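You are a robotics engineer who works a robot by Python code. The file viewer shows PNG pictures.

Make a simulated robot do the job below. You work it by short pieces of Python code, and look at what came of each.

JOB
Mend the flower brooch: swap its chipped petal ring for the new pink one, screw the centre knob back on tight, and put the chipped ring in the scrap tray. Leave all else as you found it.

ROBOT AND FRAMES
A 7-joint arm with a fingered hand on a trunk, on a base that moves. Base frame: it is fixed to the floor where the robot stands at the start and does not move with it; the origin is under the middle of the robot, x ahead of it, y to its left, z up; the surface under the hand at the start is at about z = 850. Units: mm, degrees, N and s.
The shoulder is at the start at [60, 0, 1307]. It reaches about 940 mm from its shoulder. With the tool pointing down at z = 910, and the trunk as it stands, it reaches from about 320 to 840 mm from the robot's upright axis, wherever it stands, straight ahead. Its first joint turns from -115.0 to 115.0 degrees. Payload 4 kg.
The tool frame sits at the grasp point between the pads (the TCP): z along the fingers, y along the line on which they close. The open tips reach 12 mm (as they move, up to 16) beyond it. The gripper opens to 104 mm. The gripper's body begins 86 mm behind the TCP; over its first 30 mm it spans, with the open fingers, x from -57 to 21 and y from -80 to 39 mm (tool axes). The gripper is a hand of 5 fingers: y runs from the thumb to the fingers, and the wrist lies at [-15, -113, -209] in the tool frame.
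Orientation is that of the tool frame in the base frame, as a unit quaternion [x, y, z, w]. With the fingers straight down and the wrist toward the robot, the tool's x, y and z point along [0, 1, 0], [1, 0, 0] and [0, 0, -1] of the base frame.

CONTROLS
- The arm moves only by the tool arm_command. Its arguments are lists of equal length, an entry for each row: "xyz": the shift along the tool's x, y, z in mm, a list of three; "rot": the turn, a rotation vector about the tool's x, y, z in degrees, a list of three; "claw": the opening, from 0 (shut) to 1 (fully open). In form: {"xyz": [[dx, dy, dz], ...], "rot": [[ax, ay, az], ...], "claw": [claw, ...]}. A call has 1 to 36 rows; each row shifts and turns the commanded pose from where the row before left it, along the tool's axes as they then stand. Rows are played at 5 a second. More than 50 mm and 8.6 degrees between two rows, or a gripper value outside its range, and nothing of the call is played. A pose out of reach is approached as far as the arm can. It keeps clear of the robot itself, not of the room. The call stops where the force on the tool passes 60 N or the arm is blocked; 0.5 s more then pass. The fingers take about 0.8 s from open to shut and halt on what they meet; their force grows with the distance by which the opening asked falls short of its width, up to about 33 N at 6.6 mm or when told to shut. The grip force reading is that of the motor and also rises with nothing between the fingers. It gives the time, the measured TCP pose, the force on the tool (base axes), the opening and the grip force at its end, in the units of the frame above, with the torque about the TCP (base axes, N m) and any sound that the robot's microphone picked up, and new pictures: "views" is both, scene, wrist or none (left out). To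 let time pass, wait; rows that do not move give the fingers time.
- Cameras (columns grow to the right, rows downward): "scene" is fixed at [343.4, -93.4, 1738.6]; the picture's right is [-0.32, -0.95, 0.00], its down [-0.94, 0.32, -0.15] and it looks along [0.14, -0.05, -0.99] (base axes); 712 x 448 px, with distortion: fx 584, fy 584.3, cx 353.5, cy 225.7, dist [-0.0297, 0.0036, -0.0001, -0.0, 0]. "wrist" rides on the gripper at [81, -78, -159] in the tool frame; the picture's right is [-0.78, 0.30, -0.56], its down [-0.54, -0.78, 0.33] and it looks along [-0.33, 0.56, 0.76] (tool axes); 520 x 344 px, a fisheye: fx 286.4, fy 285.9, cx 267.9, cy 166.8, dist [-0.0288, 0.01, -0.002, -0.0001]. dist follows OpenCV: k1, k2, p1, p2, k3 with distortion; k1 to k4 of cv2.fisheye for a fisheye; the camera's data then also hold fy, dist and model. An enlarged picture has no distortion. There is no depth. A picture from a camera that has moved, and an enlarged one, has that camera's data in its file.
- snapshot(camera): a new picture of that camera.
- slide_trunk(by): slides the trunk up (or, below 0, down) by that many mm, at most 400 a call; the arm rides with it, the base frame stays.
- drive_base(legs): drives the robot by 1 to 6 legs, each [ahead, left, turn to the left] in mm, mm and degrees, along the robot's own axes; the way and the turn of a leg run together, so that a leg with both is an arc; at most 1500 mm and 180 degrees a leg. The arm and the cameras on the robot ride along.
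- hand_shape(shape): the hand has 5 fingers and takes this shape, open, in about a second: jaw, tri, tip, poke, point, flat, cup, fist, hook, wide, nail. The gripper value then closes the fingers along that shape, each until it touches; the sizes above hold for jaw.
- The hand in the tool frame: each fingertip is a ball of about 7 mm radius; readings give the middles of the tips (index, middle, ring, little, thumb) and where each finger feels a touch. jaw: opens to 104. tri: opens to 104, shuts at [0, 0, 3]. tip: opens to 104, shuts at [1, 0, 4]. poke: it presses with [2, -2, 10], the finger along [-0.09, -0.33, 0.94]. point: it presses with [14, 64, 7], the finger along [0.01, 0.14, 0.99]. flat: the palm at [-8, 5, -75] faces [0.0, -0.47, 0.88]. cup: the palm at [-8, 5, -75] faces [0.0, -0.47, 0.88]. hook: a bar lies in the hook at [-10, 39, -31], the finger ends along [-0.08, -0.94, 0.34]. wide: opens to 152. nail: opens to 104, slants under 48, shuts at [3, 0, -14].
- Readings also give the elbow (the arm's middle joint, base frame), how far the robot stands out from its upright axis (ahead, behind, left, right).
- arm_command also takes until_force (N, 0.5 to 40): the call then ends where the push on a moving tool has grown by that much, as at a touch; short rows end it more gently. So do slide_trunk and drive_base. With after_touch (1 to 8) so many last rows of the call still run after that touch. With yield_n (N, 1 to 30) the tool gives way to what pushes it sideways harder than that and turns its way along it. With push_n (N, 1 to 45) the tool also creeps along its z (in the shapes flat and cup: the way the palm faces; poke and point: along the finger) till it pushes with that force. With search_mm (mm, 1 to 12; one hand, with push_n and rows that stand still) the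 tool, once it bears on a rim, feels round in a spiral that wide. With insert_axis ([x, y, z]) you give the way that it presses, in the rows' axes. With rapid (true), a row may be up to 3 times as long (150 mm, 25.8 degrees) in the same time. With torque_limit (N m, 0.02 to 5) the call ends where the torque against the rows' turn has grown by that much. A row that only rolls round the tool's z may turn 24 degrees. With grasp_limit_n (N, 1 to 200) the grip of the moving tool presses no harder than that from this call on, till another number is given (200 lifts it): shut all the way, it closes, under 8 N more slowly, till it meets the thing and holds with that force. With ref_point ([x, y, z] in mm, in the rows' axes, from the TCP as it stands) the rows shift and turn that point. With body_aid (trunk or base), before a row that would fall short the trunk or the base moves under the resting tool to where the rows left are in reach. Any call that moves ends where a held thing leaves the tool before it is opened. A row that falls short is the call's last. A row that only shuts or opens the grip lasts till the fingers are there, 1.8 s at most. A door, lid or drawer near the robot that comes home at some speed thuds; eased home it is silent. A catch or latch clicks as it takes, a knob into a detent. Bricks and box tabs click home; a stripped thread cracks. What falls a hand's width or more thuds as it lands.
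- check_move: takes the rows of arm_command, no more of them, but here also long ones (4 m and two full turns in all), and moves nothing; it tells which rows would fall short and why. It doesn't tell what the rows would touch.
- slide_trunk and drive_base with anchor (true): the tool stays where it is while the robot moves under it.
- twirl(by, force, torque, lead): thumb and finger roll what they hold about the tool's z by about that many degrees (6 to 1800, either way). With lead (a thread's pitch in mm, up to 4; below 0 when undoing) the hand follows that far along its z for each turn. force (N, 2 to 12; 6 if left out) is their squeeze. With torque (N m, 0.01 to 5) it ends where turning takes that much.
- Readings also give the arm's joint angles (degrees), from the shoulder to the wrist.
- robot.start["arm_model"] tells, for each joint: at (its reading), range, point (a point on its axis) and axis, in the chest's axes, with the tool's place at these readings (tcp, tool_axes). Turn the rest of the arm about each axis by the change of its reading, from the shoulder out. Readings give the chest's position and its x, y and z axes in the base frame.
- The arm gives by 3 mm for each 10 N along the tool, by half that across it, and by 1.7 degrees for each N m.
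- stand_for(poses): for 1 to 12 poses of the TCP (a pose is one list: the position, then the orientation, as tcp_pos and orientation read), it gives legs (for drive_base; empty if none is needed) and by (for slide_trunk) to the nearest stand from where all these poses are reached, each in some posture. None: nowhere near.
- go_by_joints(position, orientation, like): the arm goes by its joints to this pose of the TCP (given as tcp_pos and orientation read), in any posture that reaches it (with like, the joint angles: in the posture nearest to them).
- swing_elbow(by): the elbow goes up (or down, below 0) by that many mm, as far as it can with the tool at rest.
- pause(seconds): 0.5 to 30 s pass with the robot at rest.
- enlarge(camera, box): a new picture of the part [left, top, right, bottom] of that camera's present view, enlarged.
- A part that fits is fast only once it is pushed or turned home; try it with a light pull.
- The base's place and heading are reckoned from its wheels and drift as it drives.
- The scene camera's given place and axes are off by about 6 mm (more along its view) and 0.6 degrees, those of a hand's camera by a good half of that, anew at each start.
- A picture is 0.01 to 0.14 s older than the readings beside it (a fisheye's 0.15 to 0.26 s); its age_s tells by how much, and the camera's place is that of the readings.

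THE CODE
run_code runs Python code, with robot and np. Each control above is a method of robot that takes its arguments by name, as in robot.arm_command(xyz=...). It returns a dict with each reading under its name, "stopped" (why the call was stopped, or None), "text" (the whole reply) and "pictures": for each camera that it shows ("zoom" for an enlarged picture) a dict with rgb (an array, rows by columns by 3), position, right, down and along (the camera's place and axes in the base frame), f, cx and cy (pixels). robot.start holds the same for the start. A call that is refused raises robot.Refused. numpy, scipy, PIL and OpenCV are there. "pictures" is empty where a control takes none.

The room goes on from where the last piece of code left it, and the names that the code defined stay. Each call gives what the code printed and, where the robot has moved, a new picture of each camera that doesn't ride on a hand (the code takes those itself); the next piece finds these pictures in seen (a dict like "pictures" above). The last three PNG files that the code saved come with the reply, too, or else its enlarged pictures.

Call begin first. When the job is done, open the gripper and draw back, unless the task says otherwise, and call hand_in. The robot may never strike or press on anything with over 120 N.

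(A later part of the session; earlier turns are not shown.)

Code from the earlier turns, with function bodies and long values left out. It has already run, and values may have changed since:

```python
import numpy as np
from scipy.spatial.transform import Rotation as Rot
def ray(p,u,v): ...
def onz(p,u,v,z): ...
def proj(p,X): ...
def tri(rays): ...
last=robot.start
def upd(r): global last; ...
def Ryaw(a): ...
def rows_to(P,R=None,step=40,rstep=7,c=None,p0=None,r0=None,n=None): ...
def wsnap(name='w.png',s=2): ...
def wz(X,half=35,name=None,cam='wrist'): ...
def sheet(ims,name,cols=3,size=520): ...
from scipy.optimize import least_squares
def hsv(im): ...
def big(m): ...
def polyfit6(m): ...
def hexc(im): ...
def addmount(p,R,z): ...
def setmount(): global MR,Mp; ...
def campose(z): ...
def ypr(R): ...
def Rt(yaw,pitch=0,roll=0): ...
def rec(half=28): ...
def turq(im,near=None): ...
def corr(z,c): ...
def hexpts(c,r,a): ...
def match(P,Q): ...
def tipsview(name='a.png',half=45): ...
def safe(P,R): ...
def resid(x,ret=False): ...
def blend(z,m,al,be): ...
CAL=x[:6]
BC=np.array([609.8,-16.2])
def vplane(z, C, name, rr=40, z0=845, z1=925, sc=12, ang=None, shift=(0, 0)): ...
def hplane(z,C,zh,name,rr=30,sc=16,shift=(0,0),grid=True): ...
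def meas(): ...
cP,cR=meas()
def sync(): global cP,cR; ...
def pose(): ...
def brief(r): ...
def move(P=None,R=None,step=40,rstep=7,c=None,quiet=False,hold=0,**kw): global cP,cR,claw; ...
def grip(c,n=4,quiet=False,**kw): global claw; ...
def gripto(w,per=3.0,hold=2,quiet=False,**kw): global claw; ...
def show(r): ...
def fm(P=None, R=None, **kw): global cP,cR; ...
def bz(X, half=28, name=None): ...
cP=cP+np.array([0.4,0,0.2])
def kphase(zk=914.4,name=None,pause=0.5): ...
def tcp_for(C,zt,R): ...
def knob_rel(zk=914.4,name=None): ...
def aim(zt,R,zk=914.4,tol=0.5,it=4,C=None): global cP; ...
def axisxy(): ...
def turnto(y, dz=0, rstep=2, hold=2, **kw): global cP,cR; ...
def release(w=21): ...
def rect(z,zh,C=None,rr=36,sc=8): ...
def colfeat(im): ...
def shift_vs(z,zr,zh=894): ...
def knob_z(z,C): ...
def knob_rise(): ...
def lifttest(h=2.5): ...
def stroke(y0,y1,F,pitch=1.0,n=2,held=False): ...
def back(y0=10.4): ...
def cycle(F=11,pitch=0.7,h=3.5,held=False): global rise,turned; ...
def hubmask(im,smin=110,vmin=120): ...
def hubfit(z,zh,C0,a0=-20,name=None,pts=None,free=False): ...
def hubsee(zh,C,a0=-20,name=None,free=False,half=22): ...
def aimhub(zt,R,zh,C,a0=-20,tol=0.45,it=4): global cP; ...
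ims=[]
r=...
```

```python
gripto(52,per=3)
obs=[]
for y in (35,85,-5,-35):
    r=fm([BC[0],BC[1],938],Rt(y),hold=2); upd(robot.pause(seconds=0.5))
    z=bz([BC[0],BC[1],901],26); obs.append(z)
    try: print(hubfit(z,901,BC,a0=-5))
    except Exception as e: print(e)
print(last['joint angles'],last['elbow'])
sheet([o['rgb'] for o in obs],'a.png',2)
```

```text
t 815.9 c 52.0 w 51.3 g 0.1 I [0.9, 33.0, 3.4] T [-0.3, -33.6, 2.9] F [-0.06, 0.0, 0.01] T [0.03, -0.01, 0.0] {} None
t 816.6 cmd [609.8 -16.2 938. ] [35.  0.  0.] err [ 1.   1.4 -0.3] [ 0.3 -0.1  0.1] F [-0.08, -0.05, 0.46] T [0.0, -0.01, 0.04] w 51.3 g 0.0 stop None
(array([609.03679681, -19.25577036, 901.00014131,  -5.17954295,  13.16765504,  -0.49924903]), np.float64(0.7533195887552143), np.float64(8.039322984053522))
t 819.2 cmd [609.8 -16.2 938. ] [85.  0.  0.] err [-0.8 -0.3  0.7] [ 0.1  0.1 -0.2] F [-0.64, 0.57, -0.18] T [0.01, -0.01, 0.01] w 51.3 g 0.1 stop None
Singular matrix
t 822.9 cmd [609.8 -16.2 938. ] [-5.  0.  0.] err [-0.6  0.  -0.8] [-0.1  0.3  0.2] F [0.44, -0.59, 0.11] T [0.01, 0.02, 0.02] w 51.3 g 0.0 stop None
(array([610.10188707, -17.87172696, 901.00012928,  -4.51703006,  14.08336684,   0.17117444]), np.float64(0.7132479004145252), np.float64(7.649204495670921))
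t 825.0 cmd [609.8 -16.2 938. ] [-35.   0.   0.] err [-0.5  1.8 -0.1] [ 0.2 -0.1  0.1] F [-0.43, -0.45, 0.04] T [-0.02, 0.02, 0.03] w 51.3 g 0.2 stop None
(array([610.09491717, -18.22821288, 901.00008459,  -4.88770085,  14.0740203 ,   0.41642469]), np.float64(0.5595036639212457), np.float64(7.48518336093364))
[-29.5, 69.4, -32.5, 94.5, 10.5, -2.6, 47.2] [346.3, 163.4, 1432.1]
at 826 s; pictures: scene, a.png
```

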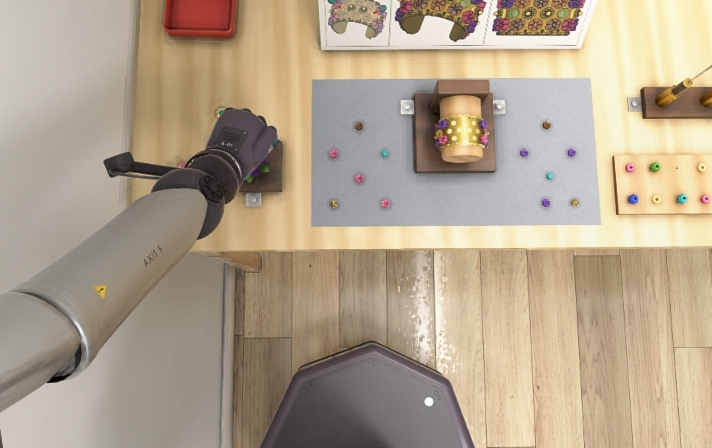

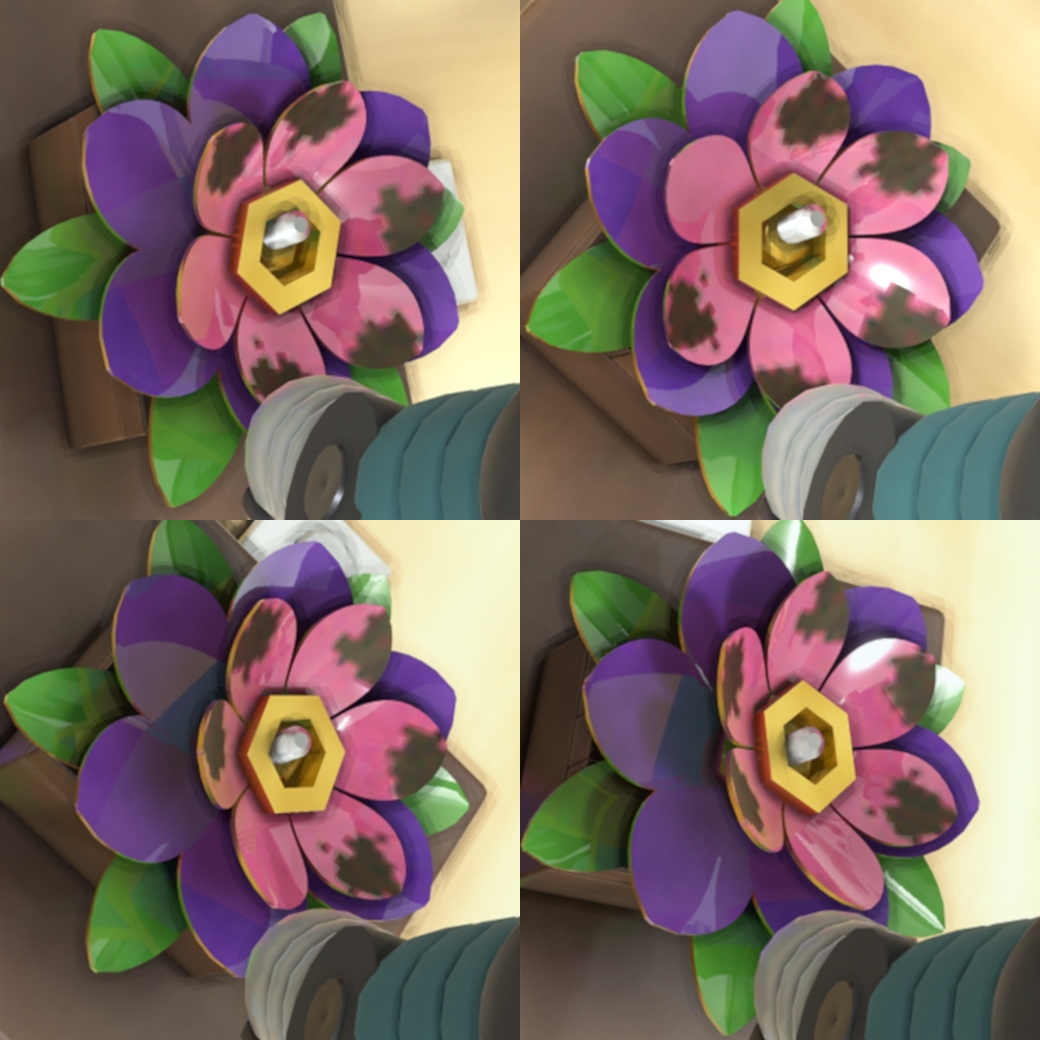

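```python
r=fm([BC[0],BC[1],945],Rt(35),hold=2); print(r['joint angles'],r['elbow'])
Hs=[]
for i,z in enumerate(obs):
    if i==1: H=np.array([(793,172),(847,203),(848,272),(794,311),(738,279),(740,206)],float)-[520,0]
    else: H=polyfit6(hubmask(z['rgb']))
    Hs.append(H)
def ringpts(x,r=8.12,dz=0):
    P=hexpts([0,0,dz],r,x[3]); return Rot.from_rotvec(np.radians([x[4],x[5],0])).apply(P)+x[:3]
def res(x):
    o=[]
    for z,H in zip(obs,Hs):
        q=corr(z,CAL); P=np.array([proj(q,p) for p in ringpts(x)]); m=P.mean(0)-H.mean(0)
        o+=list(m*0.3)+list((P-m-match(P-m,H)).ravel())
    return np.array(o)
s=least_squares(res,np.array([609.8,-18,901,-5,14,0.])); xr=s.x; print(xr.round(2),np.sqrt(np.mean(s.fun**2)))
studpx=[(302,220),(818-520,218),(301,740-520),(815-520,738-520)]
print(tri([ray(corr(z,CAL),*p) for z,p in zip(obs,studpx)]))
for a in (-35,25,85,145,205,265):
    p=Rot.from_rotvec(np.radians([xr[4],xr[5],0])).apply([17.3*np.cos(np.radians(a)),17.3*np.sin(np.radians(a)),4.1])+xr[:3]
    print(a,p.round(1),'r',np.linalg.norm(p[:2]-BC).round(1),'ang',np.degrees(np.arctan2(*(p[:2]-BC)[::-1])).round(0))
```

```text
t 828.2 cmd [609.8 -16.2 945. ] [35.  0.  0.] err [-0.9  0.1 -1.3] [ 0.1  0.2 -0. ] F [-0.11, 0.3, 0.39] T [0.01, 0.03, 0.01] w 51.3 g 0.0 stop None
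[21.6, 64.5, 13.8, 89.5, -100.7, -16.6, 51.4] [351.6, -115.6, 1460.1]
[609.34 -18.49 901.67  -4.92  13.94  -0.28] 1.1157719853396582
(array([610.14575391, -16.42834107, 904.97803826]), [0.5007458616576084, 0.3997058148508055, 0.34349673029419564, 0.4000701429248648])
-35 [623.5 -29.1 903.3] r 18.8 ang -43.0
25 [625.  -12.4 907.5] r 15.7 ang 14.0
85 [610.8  -2.8 909.8] r 13.5 ang 86.0
145 [595.1  -9.8 908. ] r 16.0 ang 157.0
205 [593.6 -26.6 903.8] r 19.2 ang -147.0
265 [607.8 -36.2 901.5] r 20.1 ang -96.0
at 828 s; pictures: scene
```

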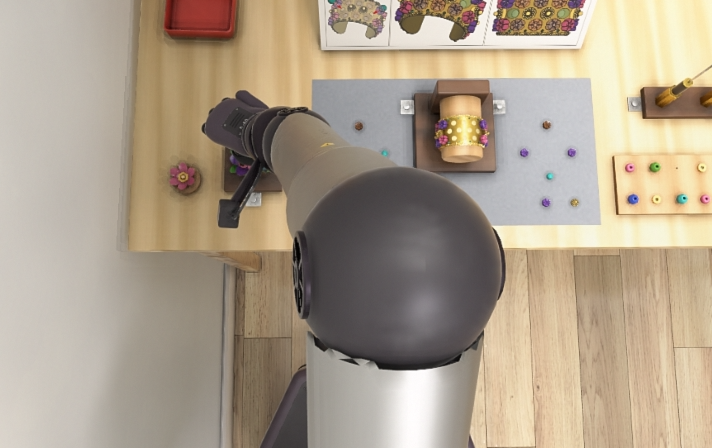

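```python
gripto(40,per=3)
OFF=np.array([0.,0.6,0.])
Rg=Rt(25,-1.5)
RC=np.array([609.3,-19.5]); HC=xr[:2].copy()
fm(tcp_for(RC,930,Rg),Rg)
for it in range(3):
    r=move(tcp_for(RC,921,Rg),Rg,step=3,hold=2,quiet=True); p,_=meas(); cP[2]+=0.25*(p[2]-cP[2])
    x,t,rms,z=hubsee(xr[2],HC,a0=-5); d=x[:2]-HC
    if np.linalg.norm(d)<0.5 or rms>2: break
    cP[:2]-=0.6*d
for zt in (914,911,909.3):
    r=move(tcp_for(RC,zt,Rg),Rg,step=1.5,hold=3); 
    if 'touch' in r: break
show(r); x,t,rms,z=hubsee(xr[2],HC,a0=-5)
zo=bz([BC[0],BC[1],903],40,'b.png')
```

```text
t 829.5 c 40.0 w 39.8 g 0.0 I [0.0, 26.7, 4.2] T [-0.2, -27.2, 2.8] F [0.05, -0.13, 0.2] T [0.02, -0.04, 0.0] {} None
t 830.9 cmd [608.8 -19.8 930. ] [25.  -1.5 -0. ] err [0.1 0.4 0.5] [0.1 0.1 0.1] F [0.28, -0.21, -0.16] T [0.01, -0.01, -0.02] w 40.1 g 0.0 stop None
  hub [608.74 -18.07 901.68  -5.16  13.78  -0.11] rms 0.73 rad 7.92 in tool [ 1.53  0.19 19.4 ]
  hub [609.44 -19.   901.68  -4.92  13.76  -0.19] rms 0.91 rad 7.94 in tool [ 0.4   0.43 19.5 ]
  hub [609.22 -18.93 901.68  -5.07  13.72  -0.29] rms 0.73 rad 7.93 in tool [ 0.55  0.27 19.13]
t 836.8 cmd [608.8 -19.8 914. ] [25.  -1.5 -0. ] err [ 0.1  1.1 -0.1] [ 0.1 -0.   0.1] F [0.19, -0.23, -0.02] T [0.01, -0.01, 0.03] w 40.1 g 0.0 stop None
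t 837.9 cmd [608.8 -19.8 911. ] [25.  -1.5 -0. ] err [-0.6  0.1 -0.4] [0.2 0.  0. ] F [-0.22, -0.05, -0.34] T [-0.01, -0.02, 0.02] w 40.1 g 0.1 stop None
t 839.0 cmd [608.8 -19.8 909.3] [25.  -1.5 -0. ] err [-0.6  1.6 -0.7] [ 0.2 -0.   0.1] F [0.19, 0.17, 0.15] T [0.05, -0.02, 0.01] w 40.1 g 0.1 stop None
t 839.0 c 40.0 w 40.1 g 0.1 I [0.0, 26.7, 4.2] T [0.7, -28.5, 2.9] F [0.19, 0.17, 0.15] T [0.05, -0.02, 0.01] {'touch': [[-2.9, 28.9, 11.1], None, None, None, None]} None
  hub [609.03 -19.1  901.68  -5.31  13.01  -1.27] rms 0.78 rad 7.98 in tool [0.47 0.32 7.64]
at 840 s; pictures: scene, b.png
```

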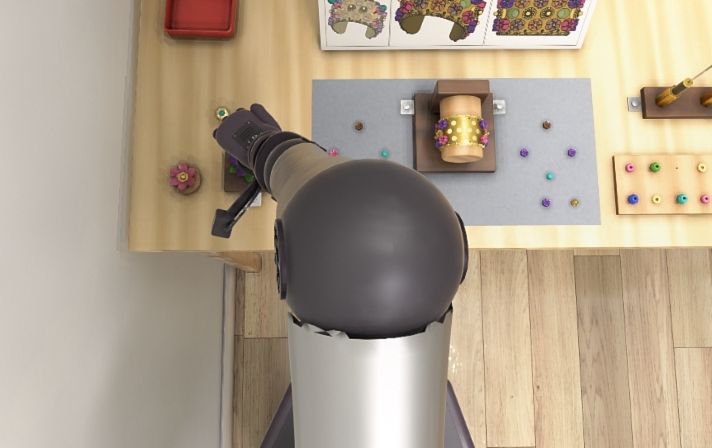

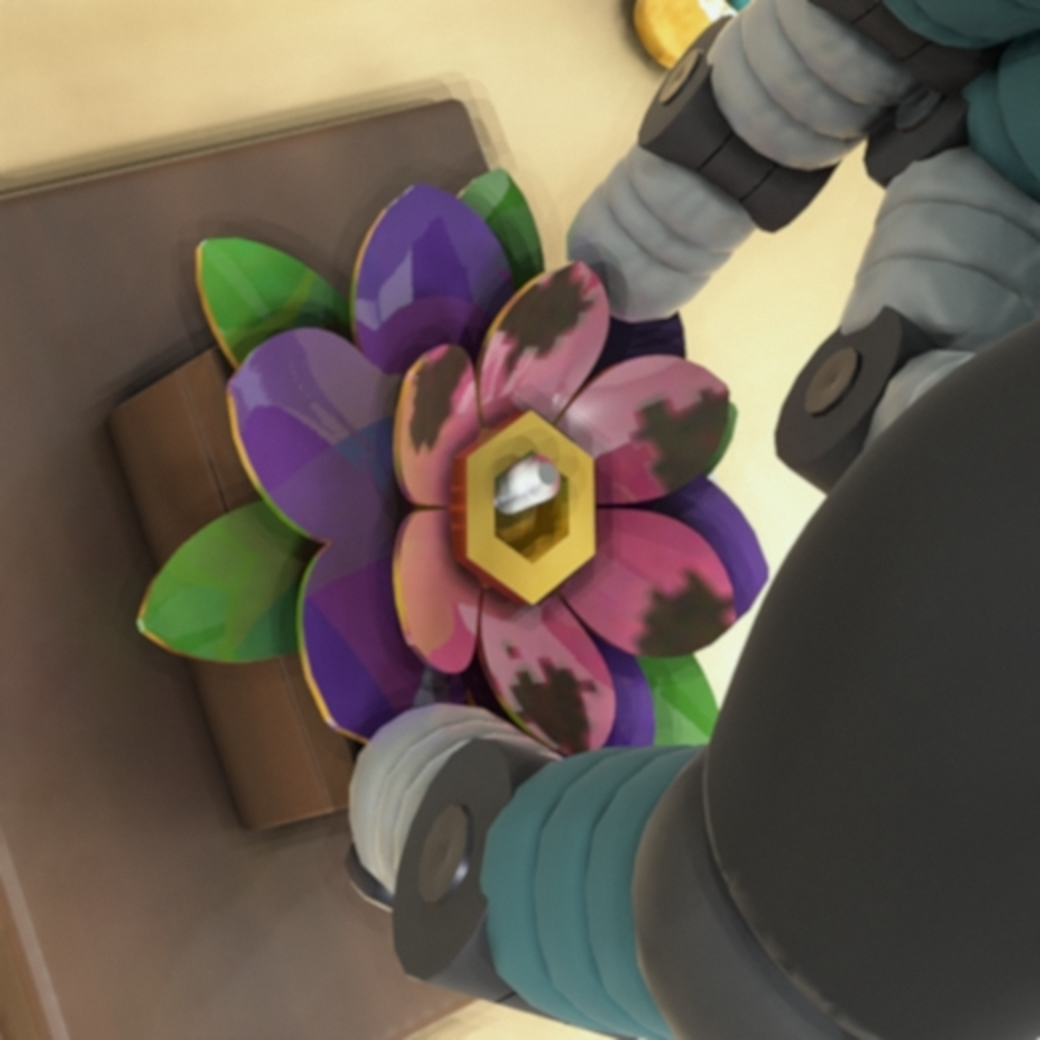

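```python
r=gripto(34,per=0.8,hold=3,grasp_limit_n=4); x,t,rms,z=hubsee(xr[2],HC,a0=-5)
r=gripto(22,per=1.0,hold=4,grasp_limit_n=4); x,t,rms,z=hubsee(xr[2],HC,a0=-5)
zo=bz([BC[0],BC[1],903],40,'b.png')
```

```text
t 841.9 c 34.0 w 33.3 g 0.1 I [-0.1, 24.3, 4.6] T [0.8, -24.9, 2.3] F [-0.03, 0.07, 0.3] T [-0.01, -0.01, 0.01] {} None
  hub [607.9  -19.07 901.68  -7.29  14.07  -6.41] rms 0.74 rad 8.17 in tool [ 0.98 -0.69  7.61]
t 844.1 c 22.0 w 26.6 g 0.1 I [-0.5, 21.0, 3.2] T [0.1, -21.8, 2.5] F [-0.16, -0.26, 0.06] T [0.02, -0.04, 0.01] {'stopped in row 6': 'the held thing left the tool; the commanded pose is now the measured one'} stopped in row 6: the held thing left the tool; the commanded pose is now the measured one
  hub [607.61 -17.91 901.67  -4.69   7.92 -16.68] rms 0.89 rad 8.65 in tool [ 2.15 -0.46  7.62]
at 845 s; pictures: scene, b.png
```

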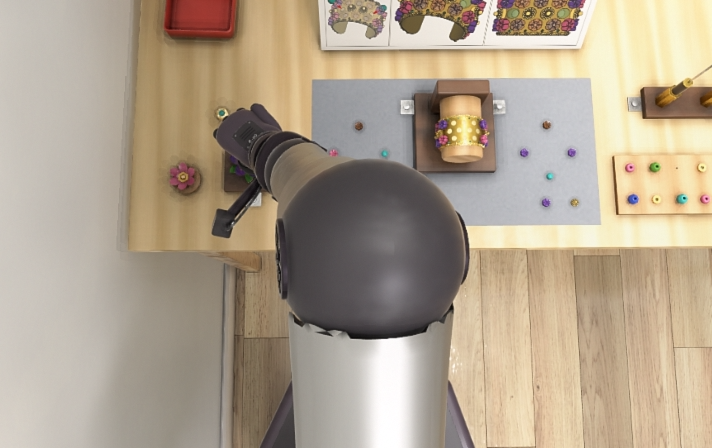

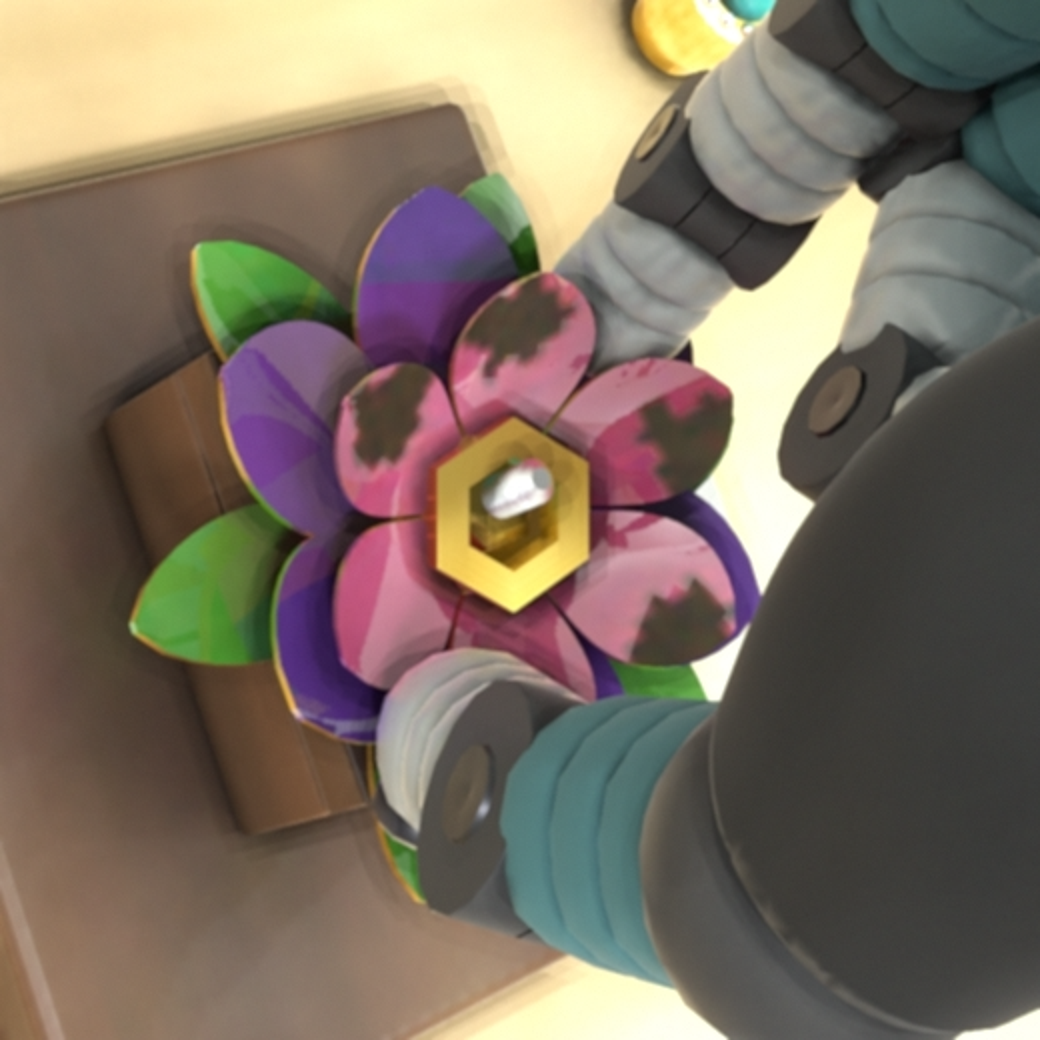

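```python
sync(); claw=26.6/104
r=gripto(42,per=1.0,hold=2)
fm(cP+[0,0,16],step=3)
def ringpose(yaws=(35,85),a0=-5,zt=935,name='a.png'):
    global obs,Hs
    obs=[];Hs=[]
    for y in yaws:
        r=fm([BC[0],BC[1],zt],Rt(y),hold=2,quiet=True); upd(robot.pause(seconds=0.5))
        z=bz([BC[0],BC[1],901],26)
        try:
            x,rms,rad=hubfit(z,901,BC,a0=a0); print(y,x.round(2),round(rms,2),r['elbow'])
            if rms<1.6: obs.append(z); Hs.append(polyfit6(hubmask(z['rgb']))); x0=x
        except Exception as e: print(y,e)
        ims.append(z['rgb'])
    sheet(ims,name,2)
    s=least_squares(res,x0); print(s.x.round(2),np.sqrt(np.mean(s.fun**2))); return s.x
gripto(52,per=3,quiet=True)
ims=[]; xr=ringpose((20,60,100))
```

```text
t 848.3 c 42.0 w 39.9 g 0.2 I [-0.8, 27.6, 3.8] T [-0.1, -29.4, 3.9] F [-0.11, 0.02, 0.21] T [-0.01, 0.03, -0.01] {} None
t 850.0 cmd [607.5 -19.  924.8] [25.2 -1.5  0.1] err [ 1.7 -0.1  0.7] [0.  0.1 0. ] F [-0.07, -0.1, 0.17] T [0.02, 0.01, -0.06] w 39.9 g 0.2 stop None
20 [608.02 -17.41 901.    -5.43  10.7   -4.94] 0.76 [361.9, -89.4, 1464.4]
60 [608.15 -17.86 901.    -5.37  11.57  -4.86] 0.71 [370.7, -98.2, 1441.0]
100 [608.05 -18.92 901.    -5.69  10.77  -5.04] 0.6 [396.7, -69.6, 1386.9]
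[607.86 -18.16 901.35  -5.52  10.94  -4.78] 0.792089802357687
at 858 s; pictures: scene, a.png
```

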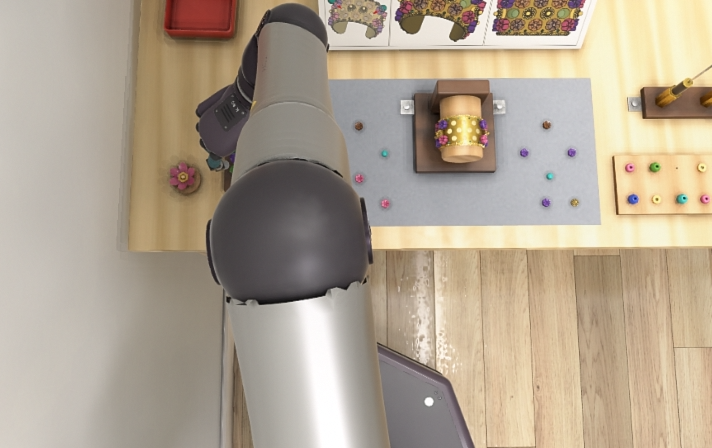

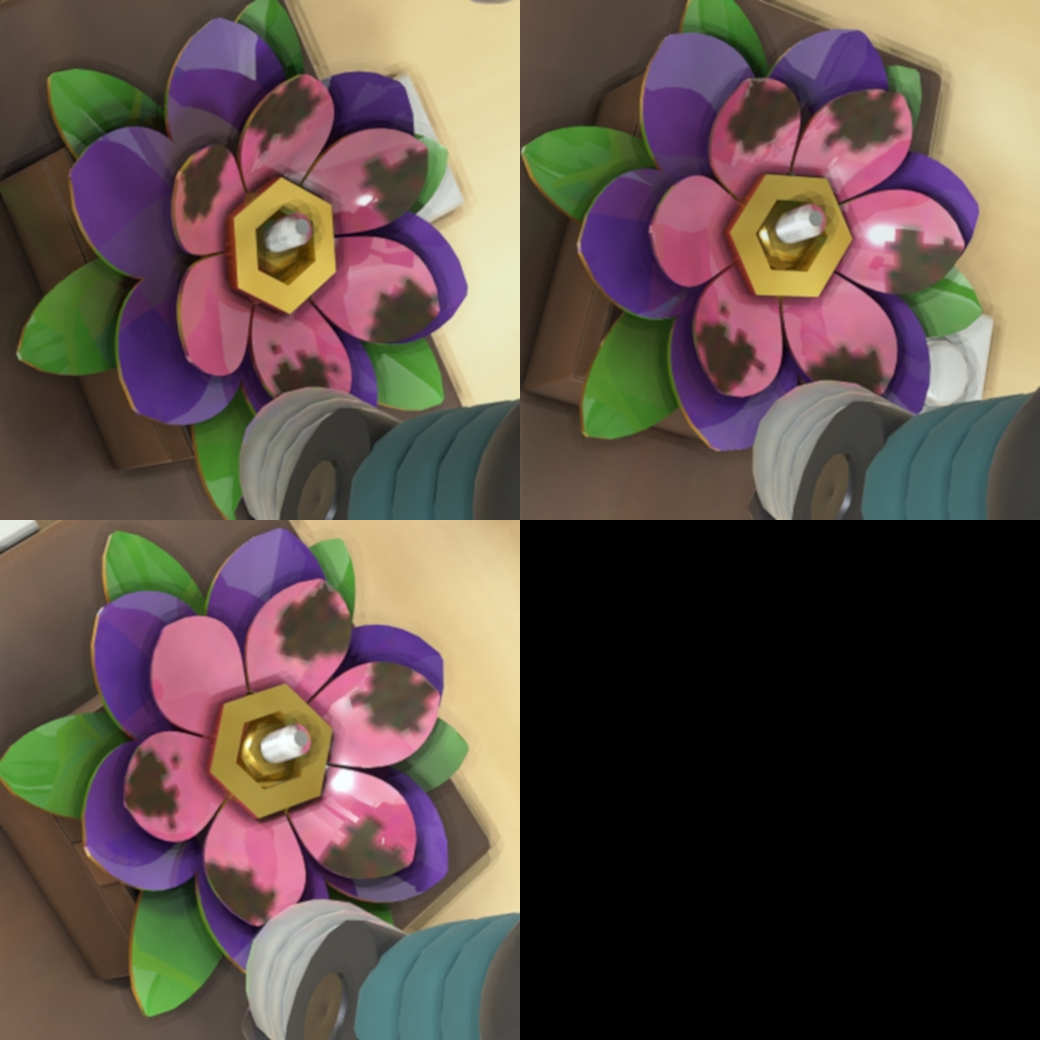

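```python
fm([600,-20,1020],Rt(60)); 
fm([640,-20,1040],Rt(10,-10)); upd(robot.pause(seconds=0.5)); zt1=bz([885,-10,865],50,'a.png')
fm([480,-200,1100],Rt(10)); print(last['joint angles'],last['elbow'])
r=upd(robot.go_by_joints(position=[480,-200,1100],orientation=[float(v) for v in Rt(-10).as_quat()],like=[55,55,45,105,55,-20,-90])); print(r['text']); sync()
print(robot.check_move(**rows_to([610,-16,950],Rt(-24)))['text'])
print(robot.stand_for(poses=[[880,-12,885]+[float(v) for v in Rt(-24).as_quat()]]))
```

```text
t 859.6 cmd [ 600.  -20. 1020.] [60.  0.  0.] err [0.7 0.9 0.7] [-0.1  0.1 -0. ] F [0.34, 0.06, 0.01] T [0.01, -0.02, 0.0] w 50.5 g 0.1 stop None
t 861.9 cmd [ 640.  -20. 1040.] [ 10. -10.  -0.] err [ 0.4 -0.1  0.3] [-0.  0. -0.] F [0.11, -0.4, 0.16] T [-0.01, -0.05, 0.0] w 50.5 g 0.0 stop None
t 864.4 cmd [ 480. -200. 1100.] [10.  0.  0.] err [-0.6 -0.1 -0.7] [-0.3 -0.1  0.2] F [-0.39, 0.06, -0.21] T [0.04, 0.02, 0.01] w 50.5 g 0.1 stop None
[43.7, 34.0, 7.8, 112.8, -106.8, -23.5, 65.6] [201.7, -135.5, 1599.1]
t: 868.6
tcp_pos: [479.5, -199.8, 1100.0]
orientation: [0.767, 0.642, -0.002, 0.001]
contact_force: [-0.5, -0.5, -0.7]
wrist_torque: [-0.03, 0.0, 0.02]
width: 50.5
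grip_force: 0.1
shape: tip
fingertips: [[-0.4, 32.0, 4.2], [-9.4, -4.2, -47.4], [-25.3, -7.8, -54.9], [-35.6, -8.2, -61.5], [0.6, -35.3, 2.8]]
joint angles: [66.5, 38.4, 40.7, 118.0, 63.9, -7.4, -95.6]
elbow: [145.8, -199.3, 1583.2]
trunk travel left (down, up): [-890.0, 100.0]
robot x, y, heading: [1.6, -1.2, -0.2]
stands out: [534.0, 276.0, 276.0, 276.0]
chest position: [1.7, 0.0, 1310.5]
chest axes: [[1.0, 0.0, -0.0009], [0.0, 1.0, 0.0005], [0.0009, -0.0005, 1.0]]
every row is in reach
fingertips at the last pose, as now bent (base frame): [[639.0, -29.0, 947.0], [603.0, -23.0, 999.0], [593.0, -36.0, 1006.0], [588.0, -46.0, 1013.0], [579.0, -2.0, 948.0]]
{'stopped': None, 'text': 'legs: [[225.0, 0.0, 0.0]]\nby: 0.0', 'legs': [[225.0, 0.0, 0.0]], 'by': 0.0, 'pictures': {}}
at 869 s; pictures: scene, a.png
```

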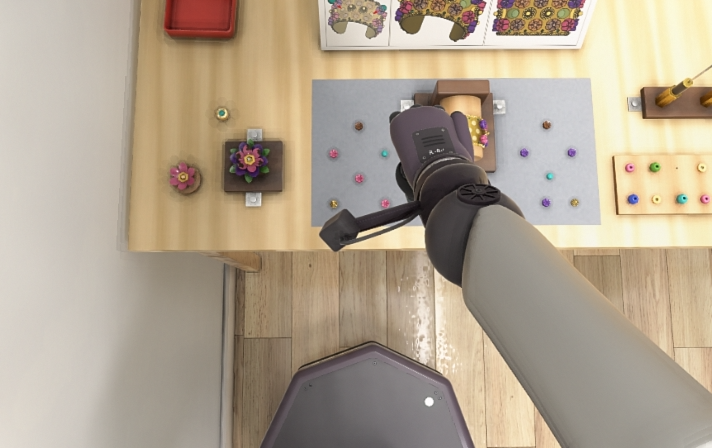

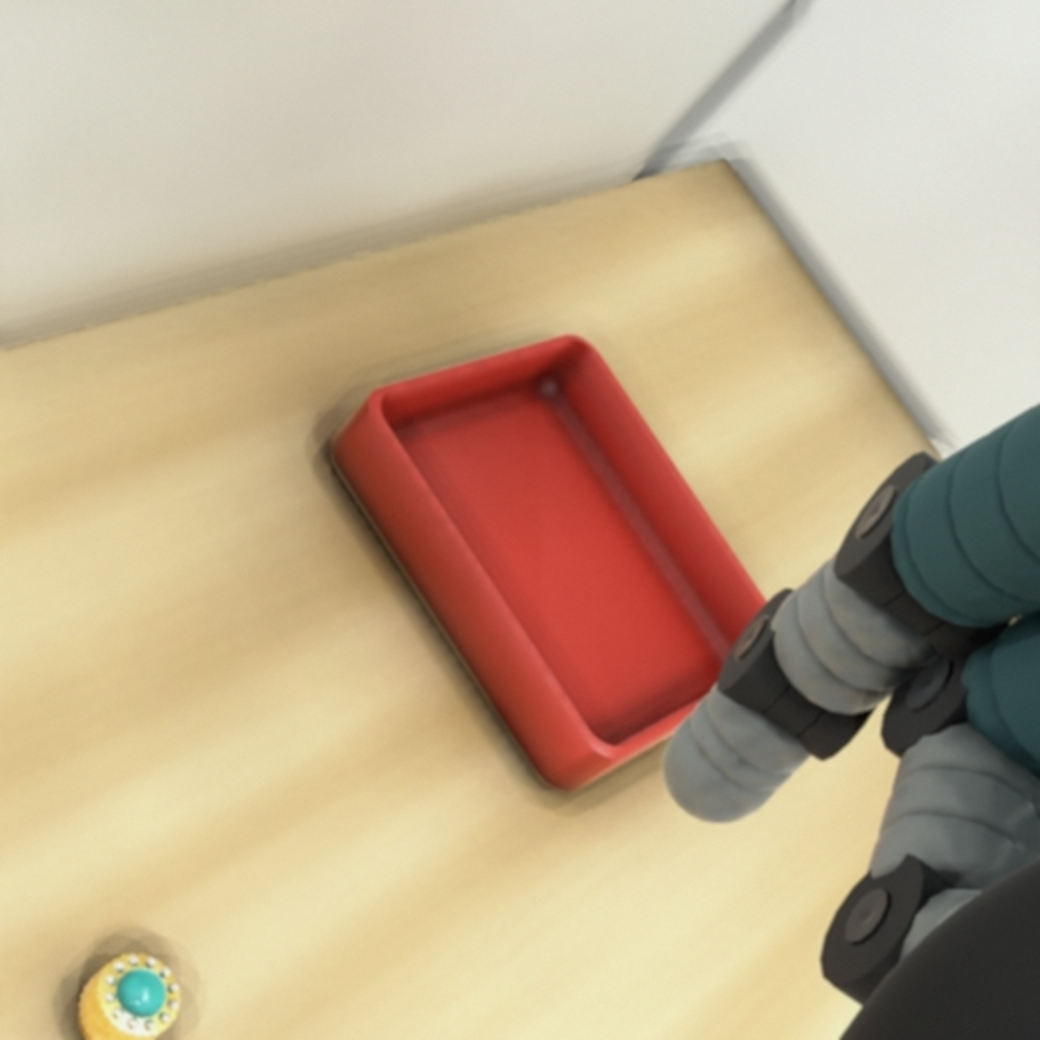

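```python
q=corr(zt1,CAL)
for n,p in dict(bl=(330,458),br=(562,790)).items(): print(n,onz(q,p[0]/2,p[1]/2,849.2).round(1))
for zz in (870,874,878):
    print(zz,[onz(q,p[0]/2,p[1]/2,zz).round(1)[:2] for p in [(374,393),(606,757),(578,333)]])
print('table far-left corner',onz(q,727/2,158/2,849.2), onz(q,0,350/2,849.2),onz(q,940/2,458/2,849.2))
fm([610,-16,960],Rt(-24)); print(last['joint angles'],last['elbow'])
for P,R in [([885,-15,868],Rt(-24)),([885,-15,868],Rt(-24,-15)),([885,-15,868],Rt(-19,-25)),([885,-15,900],Rt(-19,-15))]:
    print(P,ypr(R).round(),robot.check_move(**rows_to(P,R))['text'])
```

```text
bl [864.8  42.9 849.2]
br [830.2 -53.4 849.2]
870 [array([870.9,  45.4]), array([828.6, -52.9]), array([946.9,  15. ])]
874 [array([866.5,  45.3]), array([824.6, -51.7]), array([941.5,  15.4])]
878 [array([862. ,  45.3]), array([820.7, -50.4]), array([936. ,  15.7])]
table far-left corner [1111.01176614    9.78244165  849.2       ] [820.18729875 113.4185981  849.2       ] [1066.10139445 -111.91505086  849.2       ]
t 870.7 cmd [610. -16. 960.] [-24.   0.   0.] err [-0.2  0.   1.9] [0.  0.2 0.1] F [0.37, 0.07, -0.19] T [-0.01, -0.01, 0.01] w 50.5 g 0.1 stop None
[34.4, 74.2, 48.8, 97.9, 54.8, -50.1, -70.4] [337.7, -190.4, 1404.4]
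[885, -15, 868] [-24.   0.   0.] would fall short: row 7, 8 (row 7: joint 4 at its end (1 is at the shoulder); short by 14.0 mm and 0.0 degrees; no clear posture reaches the last pose from here; it does with the base 100.0 mm ahead and 0.0 to the left and the trunk moved by -150.0; with body_aid the robot looks for a place from which the rows are in reach)
fingertips at the last pose, as now bent (base frame): [[915.0, -27.0, 865.0], [878.0, -21.0, 917.0], [869.0, -34.0, 924.0], [864.0, -44.0, 931.0], [855.0, 0.0, 866.0]]
[885, -15, 868] [-24. -15.  -0.] would fall short: row 8 (row 8: joint 4 at its end (1 is at the shoulder); short by 22.0 mm and 1.0 degrees; the last pose is in reach with the trunk moved by -100.0 mm; with body_aid the robot looks for a place from which the rows are in reach)
fingertips at the last pose, as now bent (base frame): [[915.0, -27.0, 874.0], [867.0, -16.0, 914.0], [856.0, -29.0, 920.0], [849.0, -38.0, 927.0], [856.0, -1.0, 857.0]]
[885, -15, 868] [-19. -25.  -0.] would fall short: row 8 (row 8: joint 4 at its end (1 is at the shoulder); short by 6.0 mm and 0.0 degrees; the last pose is in reach with the trunk moved by -50.0 mm; with body_aid the robot looks for a place from which the rows are in reach)
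fingertips at the last pose, as now bent (base frame): [[914.0, -24.0, 879.0], [860.0, -15.0, 911.0], [849.0, -28.0, 916.0], [842.0, -37.0, 922.0], [857.0, -4.0, 852.0]]
[885, -15, 900] [-19. -15.   0.] would fall short: row 8 (row 8: joint 4 at its end (1 is at the shoulder); short by 5.0 mm and 0.0 degrees; the last pose is in reach with the trunk moved by -50.0 mm; with body_aid the robot looks for a place from which the rows are in reach)
fingertips at the last pose, as now bent (base frame): [[915.0, -25.0, 906.0], [867.0, -18.0, 947.0], [857.0, -31.0, 952.0], [851.0, -41.0, 959.0], [855.0, -4.0, 890.0]]
at 871 s; pictures: scene
```

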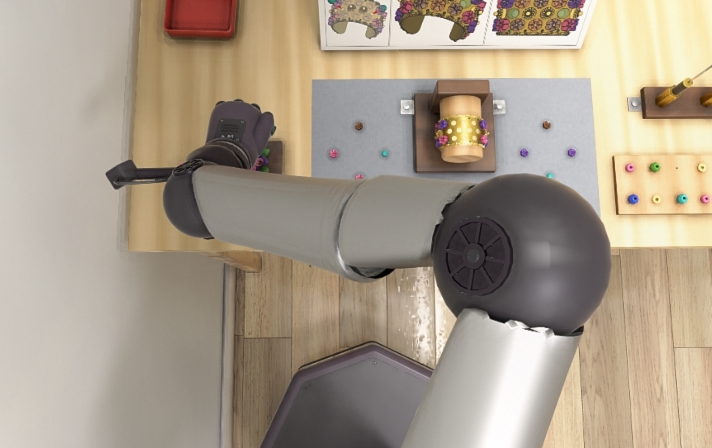

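```python
TC=np.array([880.,-20.])
for y,pt,ro in [(20,-15,0),(20,-20,0),(20,-10,-10),(40,-15,-15),(65,0,-20),(65,0,-25),(30,-15,-10),(10,-12,0)]:
    R=Rt(y,pt,ro); t=robot.check_move(**rows_to([TC[0],TC[1],870],R))['text'].split('\n')[0]
    print((y,pt,ro),safe([TC[0],TC[1],870],R),R.apply([0,0,1]).round(2),t[t.find('short by'):][:170] if 'short' in t else t)
```

```text
(20, -15, 0) {'cam': (116, 1004), 'wr': (221, 1043), 'tcp': (108, 870)} [ 0.24  0.09 -0.97] short by 24.0 mm and 4.0 degrees; the last pose is in reach with the trunk moved by -100.0 mm; with body_aid the robot looks for a place from which the rows are in reach)
(20, -20, 0) {'cam': (123, 993), 'wr': (230, 1028), 'tcp': (108, 870)} [ 0.32  0.12 -0.94] short by 18.0 mm and 3.0 degrees; the last pose is in reach with the trunk moved by -100.0 mm; with body_aid the robot looks for a place from which the rows are in reach)
(20, -10, -10) {'cam': (86, 997), 'wr': (182, 1056), 'tcp': (108, 870)} [ 0.22 -0.1  -0.97] short by 20.0 mm and 3.0 degrees; the last pose is in reach with the trunk moved by -100.0 mm; with body_aid the robot looks for a place from which the rows are in reach)
(40, -15, -15) {'cam': (138, 978), 'wr': (225, 1040), 'tcp': (108, 870)} [ 0.36 -0.04 -0.93] short by 24.0 mm and 5.0 degrees; the last pose is in reach with the trunk moved by -100.0 mm; with body_aid the robot looks for a place from which the rows are in reach)
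(65, 0, -20) {'cam': (170, 992), 'wr': (213, 1072), 'tcp': (108, 870)} [ 0.31 -0.14 -0.94] short by 5.0 mm and 1.0 degrees; no clear posture reaches the last pose from here; it does with the base 100.0 mm ahead and 0.0 to the left and the trunk moved by -150.0;
(65, 0, -25) {'cam': (169, 980), 'wr': (211, 1066), 'tcp': (108, 870)} [ 0.38 -0.18 -0.91] short by 20.0 mm and 6.0 degrees; no clear posture reaches the last pose from here; it does with the base 100.0 mm ahead and 0.0 to the left and the trunk moved by -150.0
(30, -15, -10) {'cam': (120, 988), 'wr': (215, 1042), 'tcp': (108, 870)} [ 0.31 -0.02 -0.95] short by 20.0 mm and 4.0 degrees; the last pose is in reach with the trunk moved by -100.0 mm; with body_aid the robot looks for a place from which the rows are in reach)
(10, -12, 0) {'cam': (88, 1009), 'wr': (194, 1051), 'tcp': (108, 870)} [ 0.2   0.04 -0.98] short by 36.0 mm and 5.0 degrees; the last pose is in reach with the trunk moved by -100.0 mm; with body_aid the robot looks for a place from which the rows are in reach)
at 871 s; pictures: scene
```

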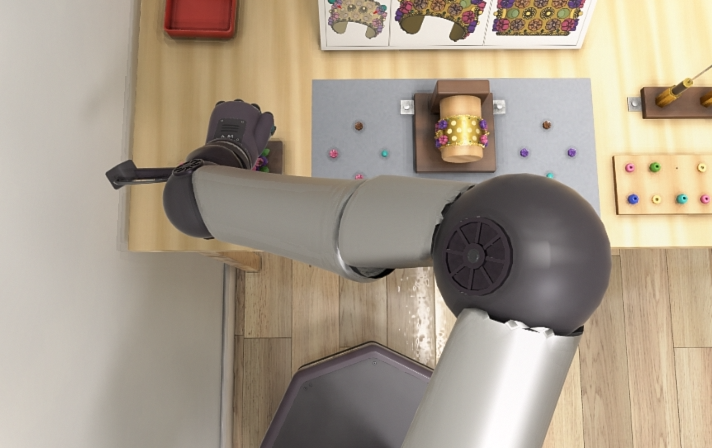

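```python
fm([590,-30,1000],Rt(-15))
r=upd(robot.slide_trunk(by=-150,anchor=True)); print(r['text']); sync()
fm([610,-16,960],Rt(-24)); print(last['joint angles'],last['elbow'])
def chain(pts):
    rows=dict(xyz=[],rot=[],claw=[]); p,R=pose()
    for P,Rn in pts:
        k=rows_to(P,Rn,step=40,rstep=7,p0=p,r0=R)
        for kk in rows: rows[kk]+=k[kk]
        p,R=np.array(P,float),Rn
    return rows
for R in (Rt(20,-15),Rt(25,-10),Rt(20,-5)):
    print(robot.check_move(**chain([([700,-30,935],Rt(0,-5)),([880,-20,915],R),([880,-20,870],R)]))['text'])
```

```text
t 871.7 cmd [ 590.  -30. 1000.] [-15.   0.   0.] err [ 0.1  0.6 -0.5] [ 0.  -0.1 -0. ] F [-0.44, 0.3, 0.14] T [0.01, 0.01, 0.02] w 50.5 g 0.2 stop None
t: 874.4
tcp_pos: [590.3, -31.2, 1001.6]
orientation: [0.794, 0.608, 0.001, 0.001]
contact_force: [-0.1, -1.0, -0.2]
wrist_torque: [-0.02, 0.0, 0.0]
width: 50.5
grip_force: 0.1
shape: tip
fingertips: [[-0.4, 32.0, 4.2], [-9.4, -4.2, -47.4], [-25.3, -7.8, -54.9], [-35.6, -8.2, -61.5], [0.6, -35.3, 2.8]]
joint angles: [47.5, 47.9, 61.7, 106.8, 84.7, -42.1, -98.5]
elbow: [235.5, -190.2, 1398.2]
trunk travel left (down, up): [-740.0, 250.0]
robot x, y, heading: [1.6, -1.2, -0.2]
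stands out: [644.0, 276.0, 276.0, 276.0]
chest position: [0.2, -0.2, 1162.2]
chest axes: [[1.0, 0.0, -0.0015], [0.0, 1.0, 0.0], [0.0015, 0.0, 1.0]]
t 875.4 cmd [610. -16. 960.] [-24.   0.   0.] err [-0.1  1.2 -1.6] [0.3 0.2 0.1] F [0.36, -0.04, -0.35] T [0.0, -0.01, 0.02] w 50.5 g 0.1 stop None
[38.0, 53.8, 55.7, 102.4, 78.9, -48.3, -84.8] [283.3, -174.0, 1369.2]
would fall short: row 8, 9 (row 8: joint 7 at its end (1 is at the shoulder); short by 13.0 mm and 2.0 degrees; another posture of the arm reaches the last pose; with body_aid the robot looks for a place from which the rows are in reach)
fingertips at the last pose, as now bent (base frame): [[910.0, -8.0, 874.0], [868.0, -33.0, 915.0], [869.0, -50.0, 921.0], [870.0, -61.0, 927.0], [850.0, -30.0, 858.0]]
would fall short: row 8, 9 (row 8: joint 7 at its end (1 is at the shoulder); short by 34.0 mm and 5.0 degrees; the last pose is in reach with the trunk moved by -50.0 mm; with body_aid the robot looks for a place from which the rows are in reach)
fingertips at the last pose, as now bent (base frame): [[909.0, -6.0, 871.0], [872.0, -33.0, 916.0], [875.0, -49.0, 922.0], [878.0, -60.0, 929.0], [850.0, -33.0, 861.0]]
would fall short: row 8, 9, 11 (row 8: joint 7 at its end (1 is at the shoulder); short by 26.0 mm and 3.0 degrees; no clear posture reaches the last pose from here; it does with the base 100.0 mm ahead and 0.0 to the left; it does with the tool turned by [-13.0, -27.0, -2.0] degrees about the base axes; with body_aid the robot looks for a place from which the rows are in reach)
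fingertips at the last pose, as now bent (base frame): [[910.0, -8.0, 869.0], [875.0, -31.0, 917.0], [877.0, -47.0, 924.0], [879.0, -58.0, 931.0], [848.0, -31.0, 864.0]]
at 875 s; pictures: scene
```

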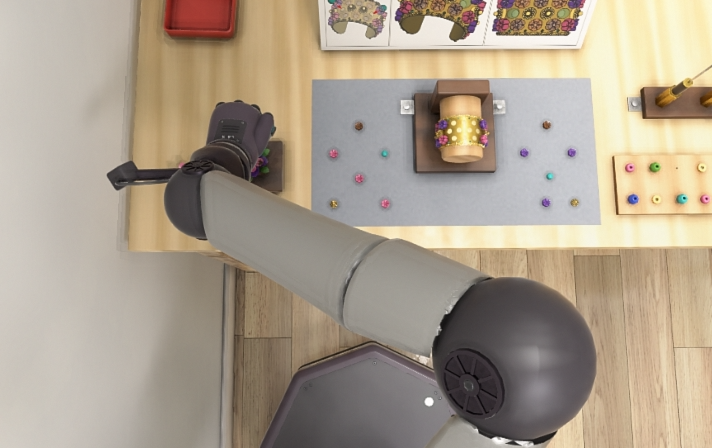

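```python
fm([600,-40,1020],Rt(-15))
r=upd(robot.slide_trunk(by=100,anchor=True)); sync()
r=upd(robot.drive_base(legs=[[130,-50,0]],anchor=True)); print(r['text']); sync()
fm([610,-16,960],Rt(-24)); print(last['joint angles'],last['elbow'])
for R in (Rt(20,-10),Rt(30,0),Rt(45,0),Rt(10,0)):
    print(safe([880,-20,870],R),robot.check_move(**chain([([700,-30,935],Rt(0,-5)),([880,-20,915],R),([880,-20,870],R)]))['text'].split('\n')[0])
```

```text
t 876.5 cmd [ 600.  -40. 1020.] [-15.   0.   0.] err [ 0.3 -0.3 -0.6] [-0.1  0.2 -0.1] F [-0.36, -0.29, 0.5] T [0.01, 0.02, -0.02] w 50.5 g 0.0 stop None
t: 882.3
tcp_pos: [596.4, -37.3, 1019.6]
orientation: [0.793, 0.609, -0.002, 0.0]
contact_force: [0.3, 0.8, -0.3]
wrist_torque: [-0.04, -0.01, 0.0]
width: 50.5
grip_force: 0.1
shape: tip
fingertips: [[-0.4, 32.0, 4.2], [-9.4, -4.2, -47.4], [-25.3, -7.8, -54.9], [-35.6, -8.2, -61.5], [0.6, -35.3, 2.8]]
joint angles: [46.5, 52.0, 59.3, 129.5, 57.9, -50.5, -65.5]
elbow: [377.2, -247.2, 1474.0]
trunk travel left (down, up): [-840.0, 150.0]
robot x, y, heading: [127.3, -50.6, 0.2]
stands out: [524.0, 276.0, 276.0, 278.0]
chest position: [129.0, -49.1, 1260.6]
chest axes: [[1.0, 0.0023, -0.0012], [-0.0023, 1.0, 0.0], [0.0012, 0.0001, 1.0]]
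t 883.5 cmd [610. -16. 960.] [-24.   0.   0.] err [-0.5  0.9  0.3] [ 0.1 -0.1 -0. ] F [0.0, -0.39, -0.27] T [0.0, 0.02, 0.01] w 50.5 g 0.3 stop None
[35.4, 64.2, 53.1, 123.7, 53.0, -62.4, -52.9] [444.8, -230.1, 1411.6]
{'cam': (109, 1013), 'wr': (211, 1056), 'tcp': (108, 870)} every row is in reach
{'cam': (112, 1029), 'wr': (202, 1079), 'tcp': (108, 870)} every row is in reach
{'cam': (141, 1029), 'wr': (216, 1079), 'tcp': (108, 870)} every row is in reach
{'cam': (73, 1029), 'wr': (175, 1079), 'tcp': (108, 870)} every row is in reach
at 883 s; pictures: scene
```

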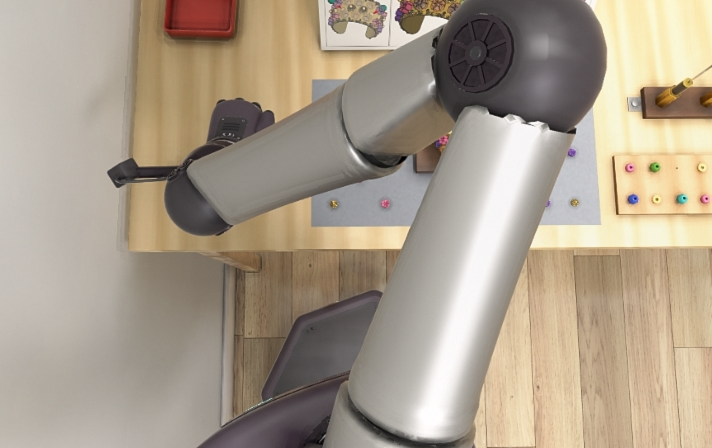

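```python
fm([610,-16,945],Rt(-24)); fm([610,-16,938],Rt(-24))
ims=[]; xr2=ringpose((-24,15,55,-10))
print(xr2-xr, last['joint angles'])
```

```text
t 884.2 cmd [610. -16. 945.] [-24.   0.   0.] err [-0.1 -0.2 -0.3] [ 0.2 -0.1 -0. ] F [0.37, -0.11, -0.35] T [0.0, -0.02, 0.0] w 50.5 g 0.1 stop None
t 885.0 cmd [610. -16. 938.] [-24.   0.   0.] err [1.2 0.5 0. ] [ 0.2 -0.1  0. ] F [0.02, -0.39, -0.01] T [0.0, -0.03, 0.04] w 50.5 g 0.1 stop None
-24 [606.65 -14.2  901.    -5.27  10.09  -4.35] 0.84 [457.9, -232.0, 1391.5]
15 [606.41 -14.63 901.    -5.21  10.33  -4.58] 0.64 [418.9, -264.6, 1417.7]
55 [605.31 -15.19 901.    -5.6   10.83  -4.79] 0.77 [406.3, -270.9, 1423.3]
-10 [606.07 -14.79 901.    -5.43   9.88  -4.66] 0.89 [440.4, -249.2, 1399.4]
[605.68 -14.42 901.93  -5.41  10.42  -4.32] 0.8549787738386012
[-2.17935974  3.73484234  0.57071649  0.11190211 -0.51802567  0.45604569] [38.3, 66.5, 48.7, 123.8, 40.9, -52.7, -59.5]
at 894 s; pictures: scene, a.png
```

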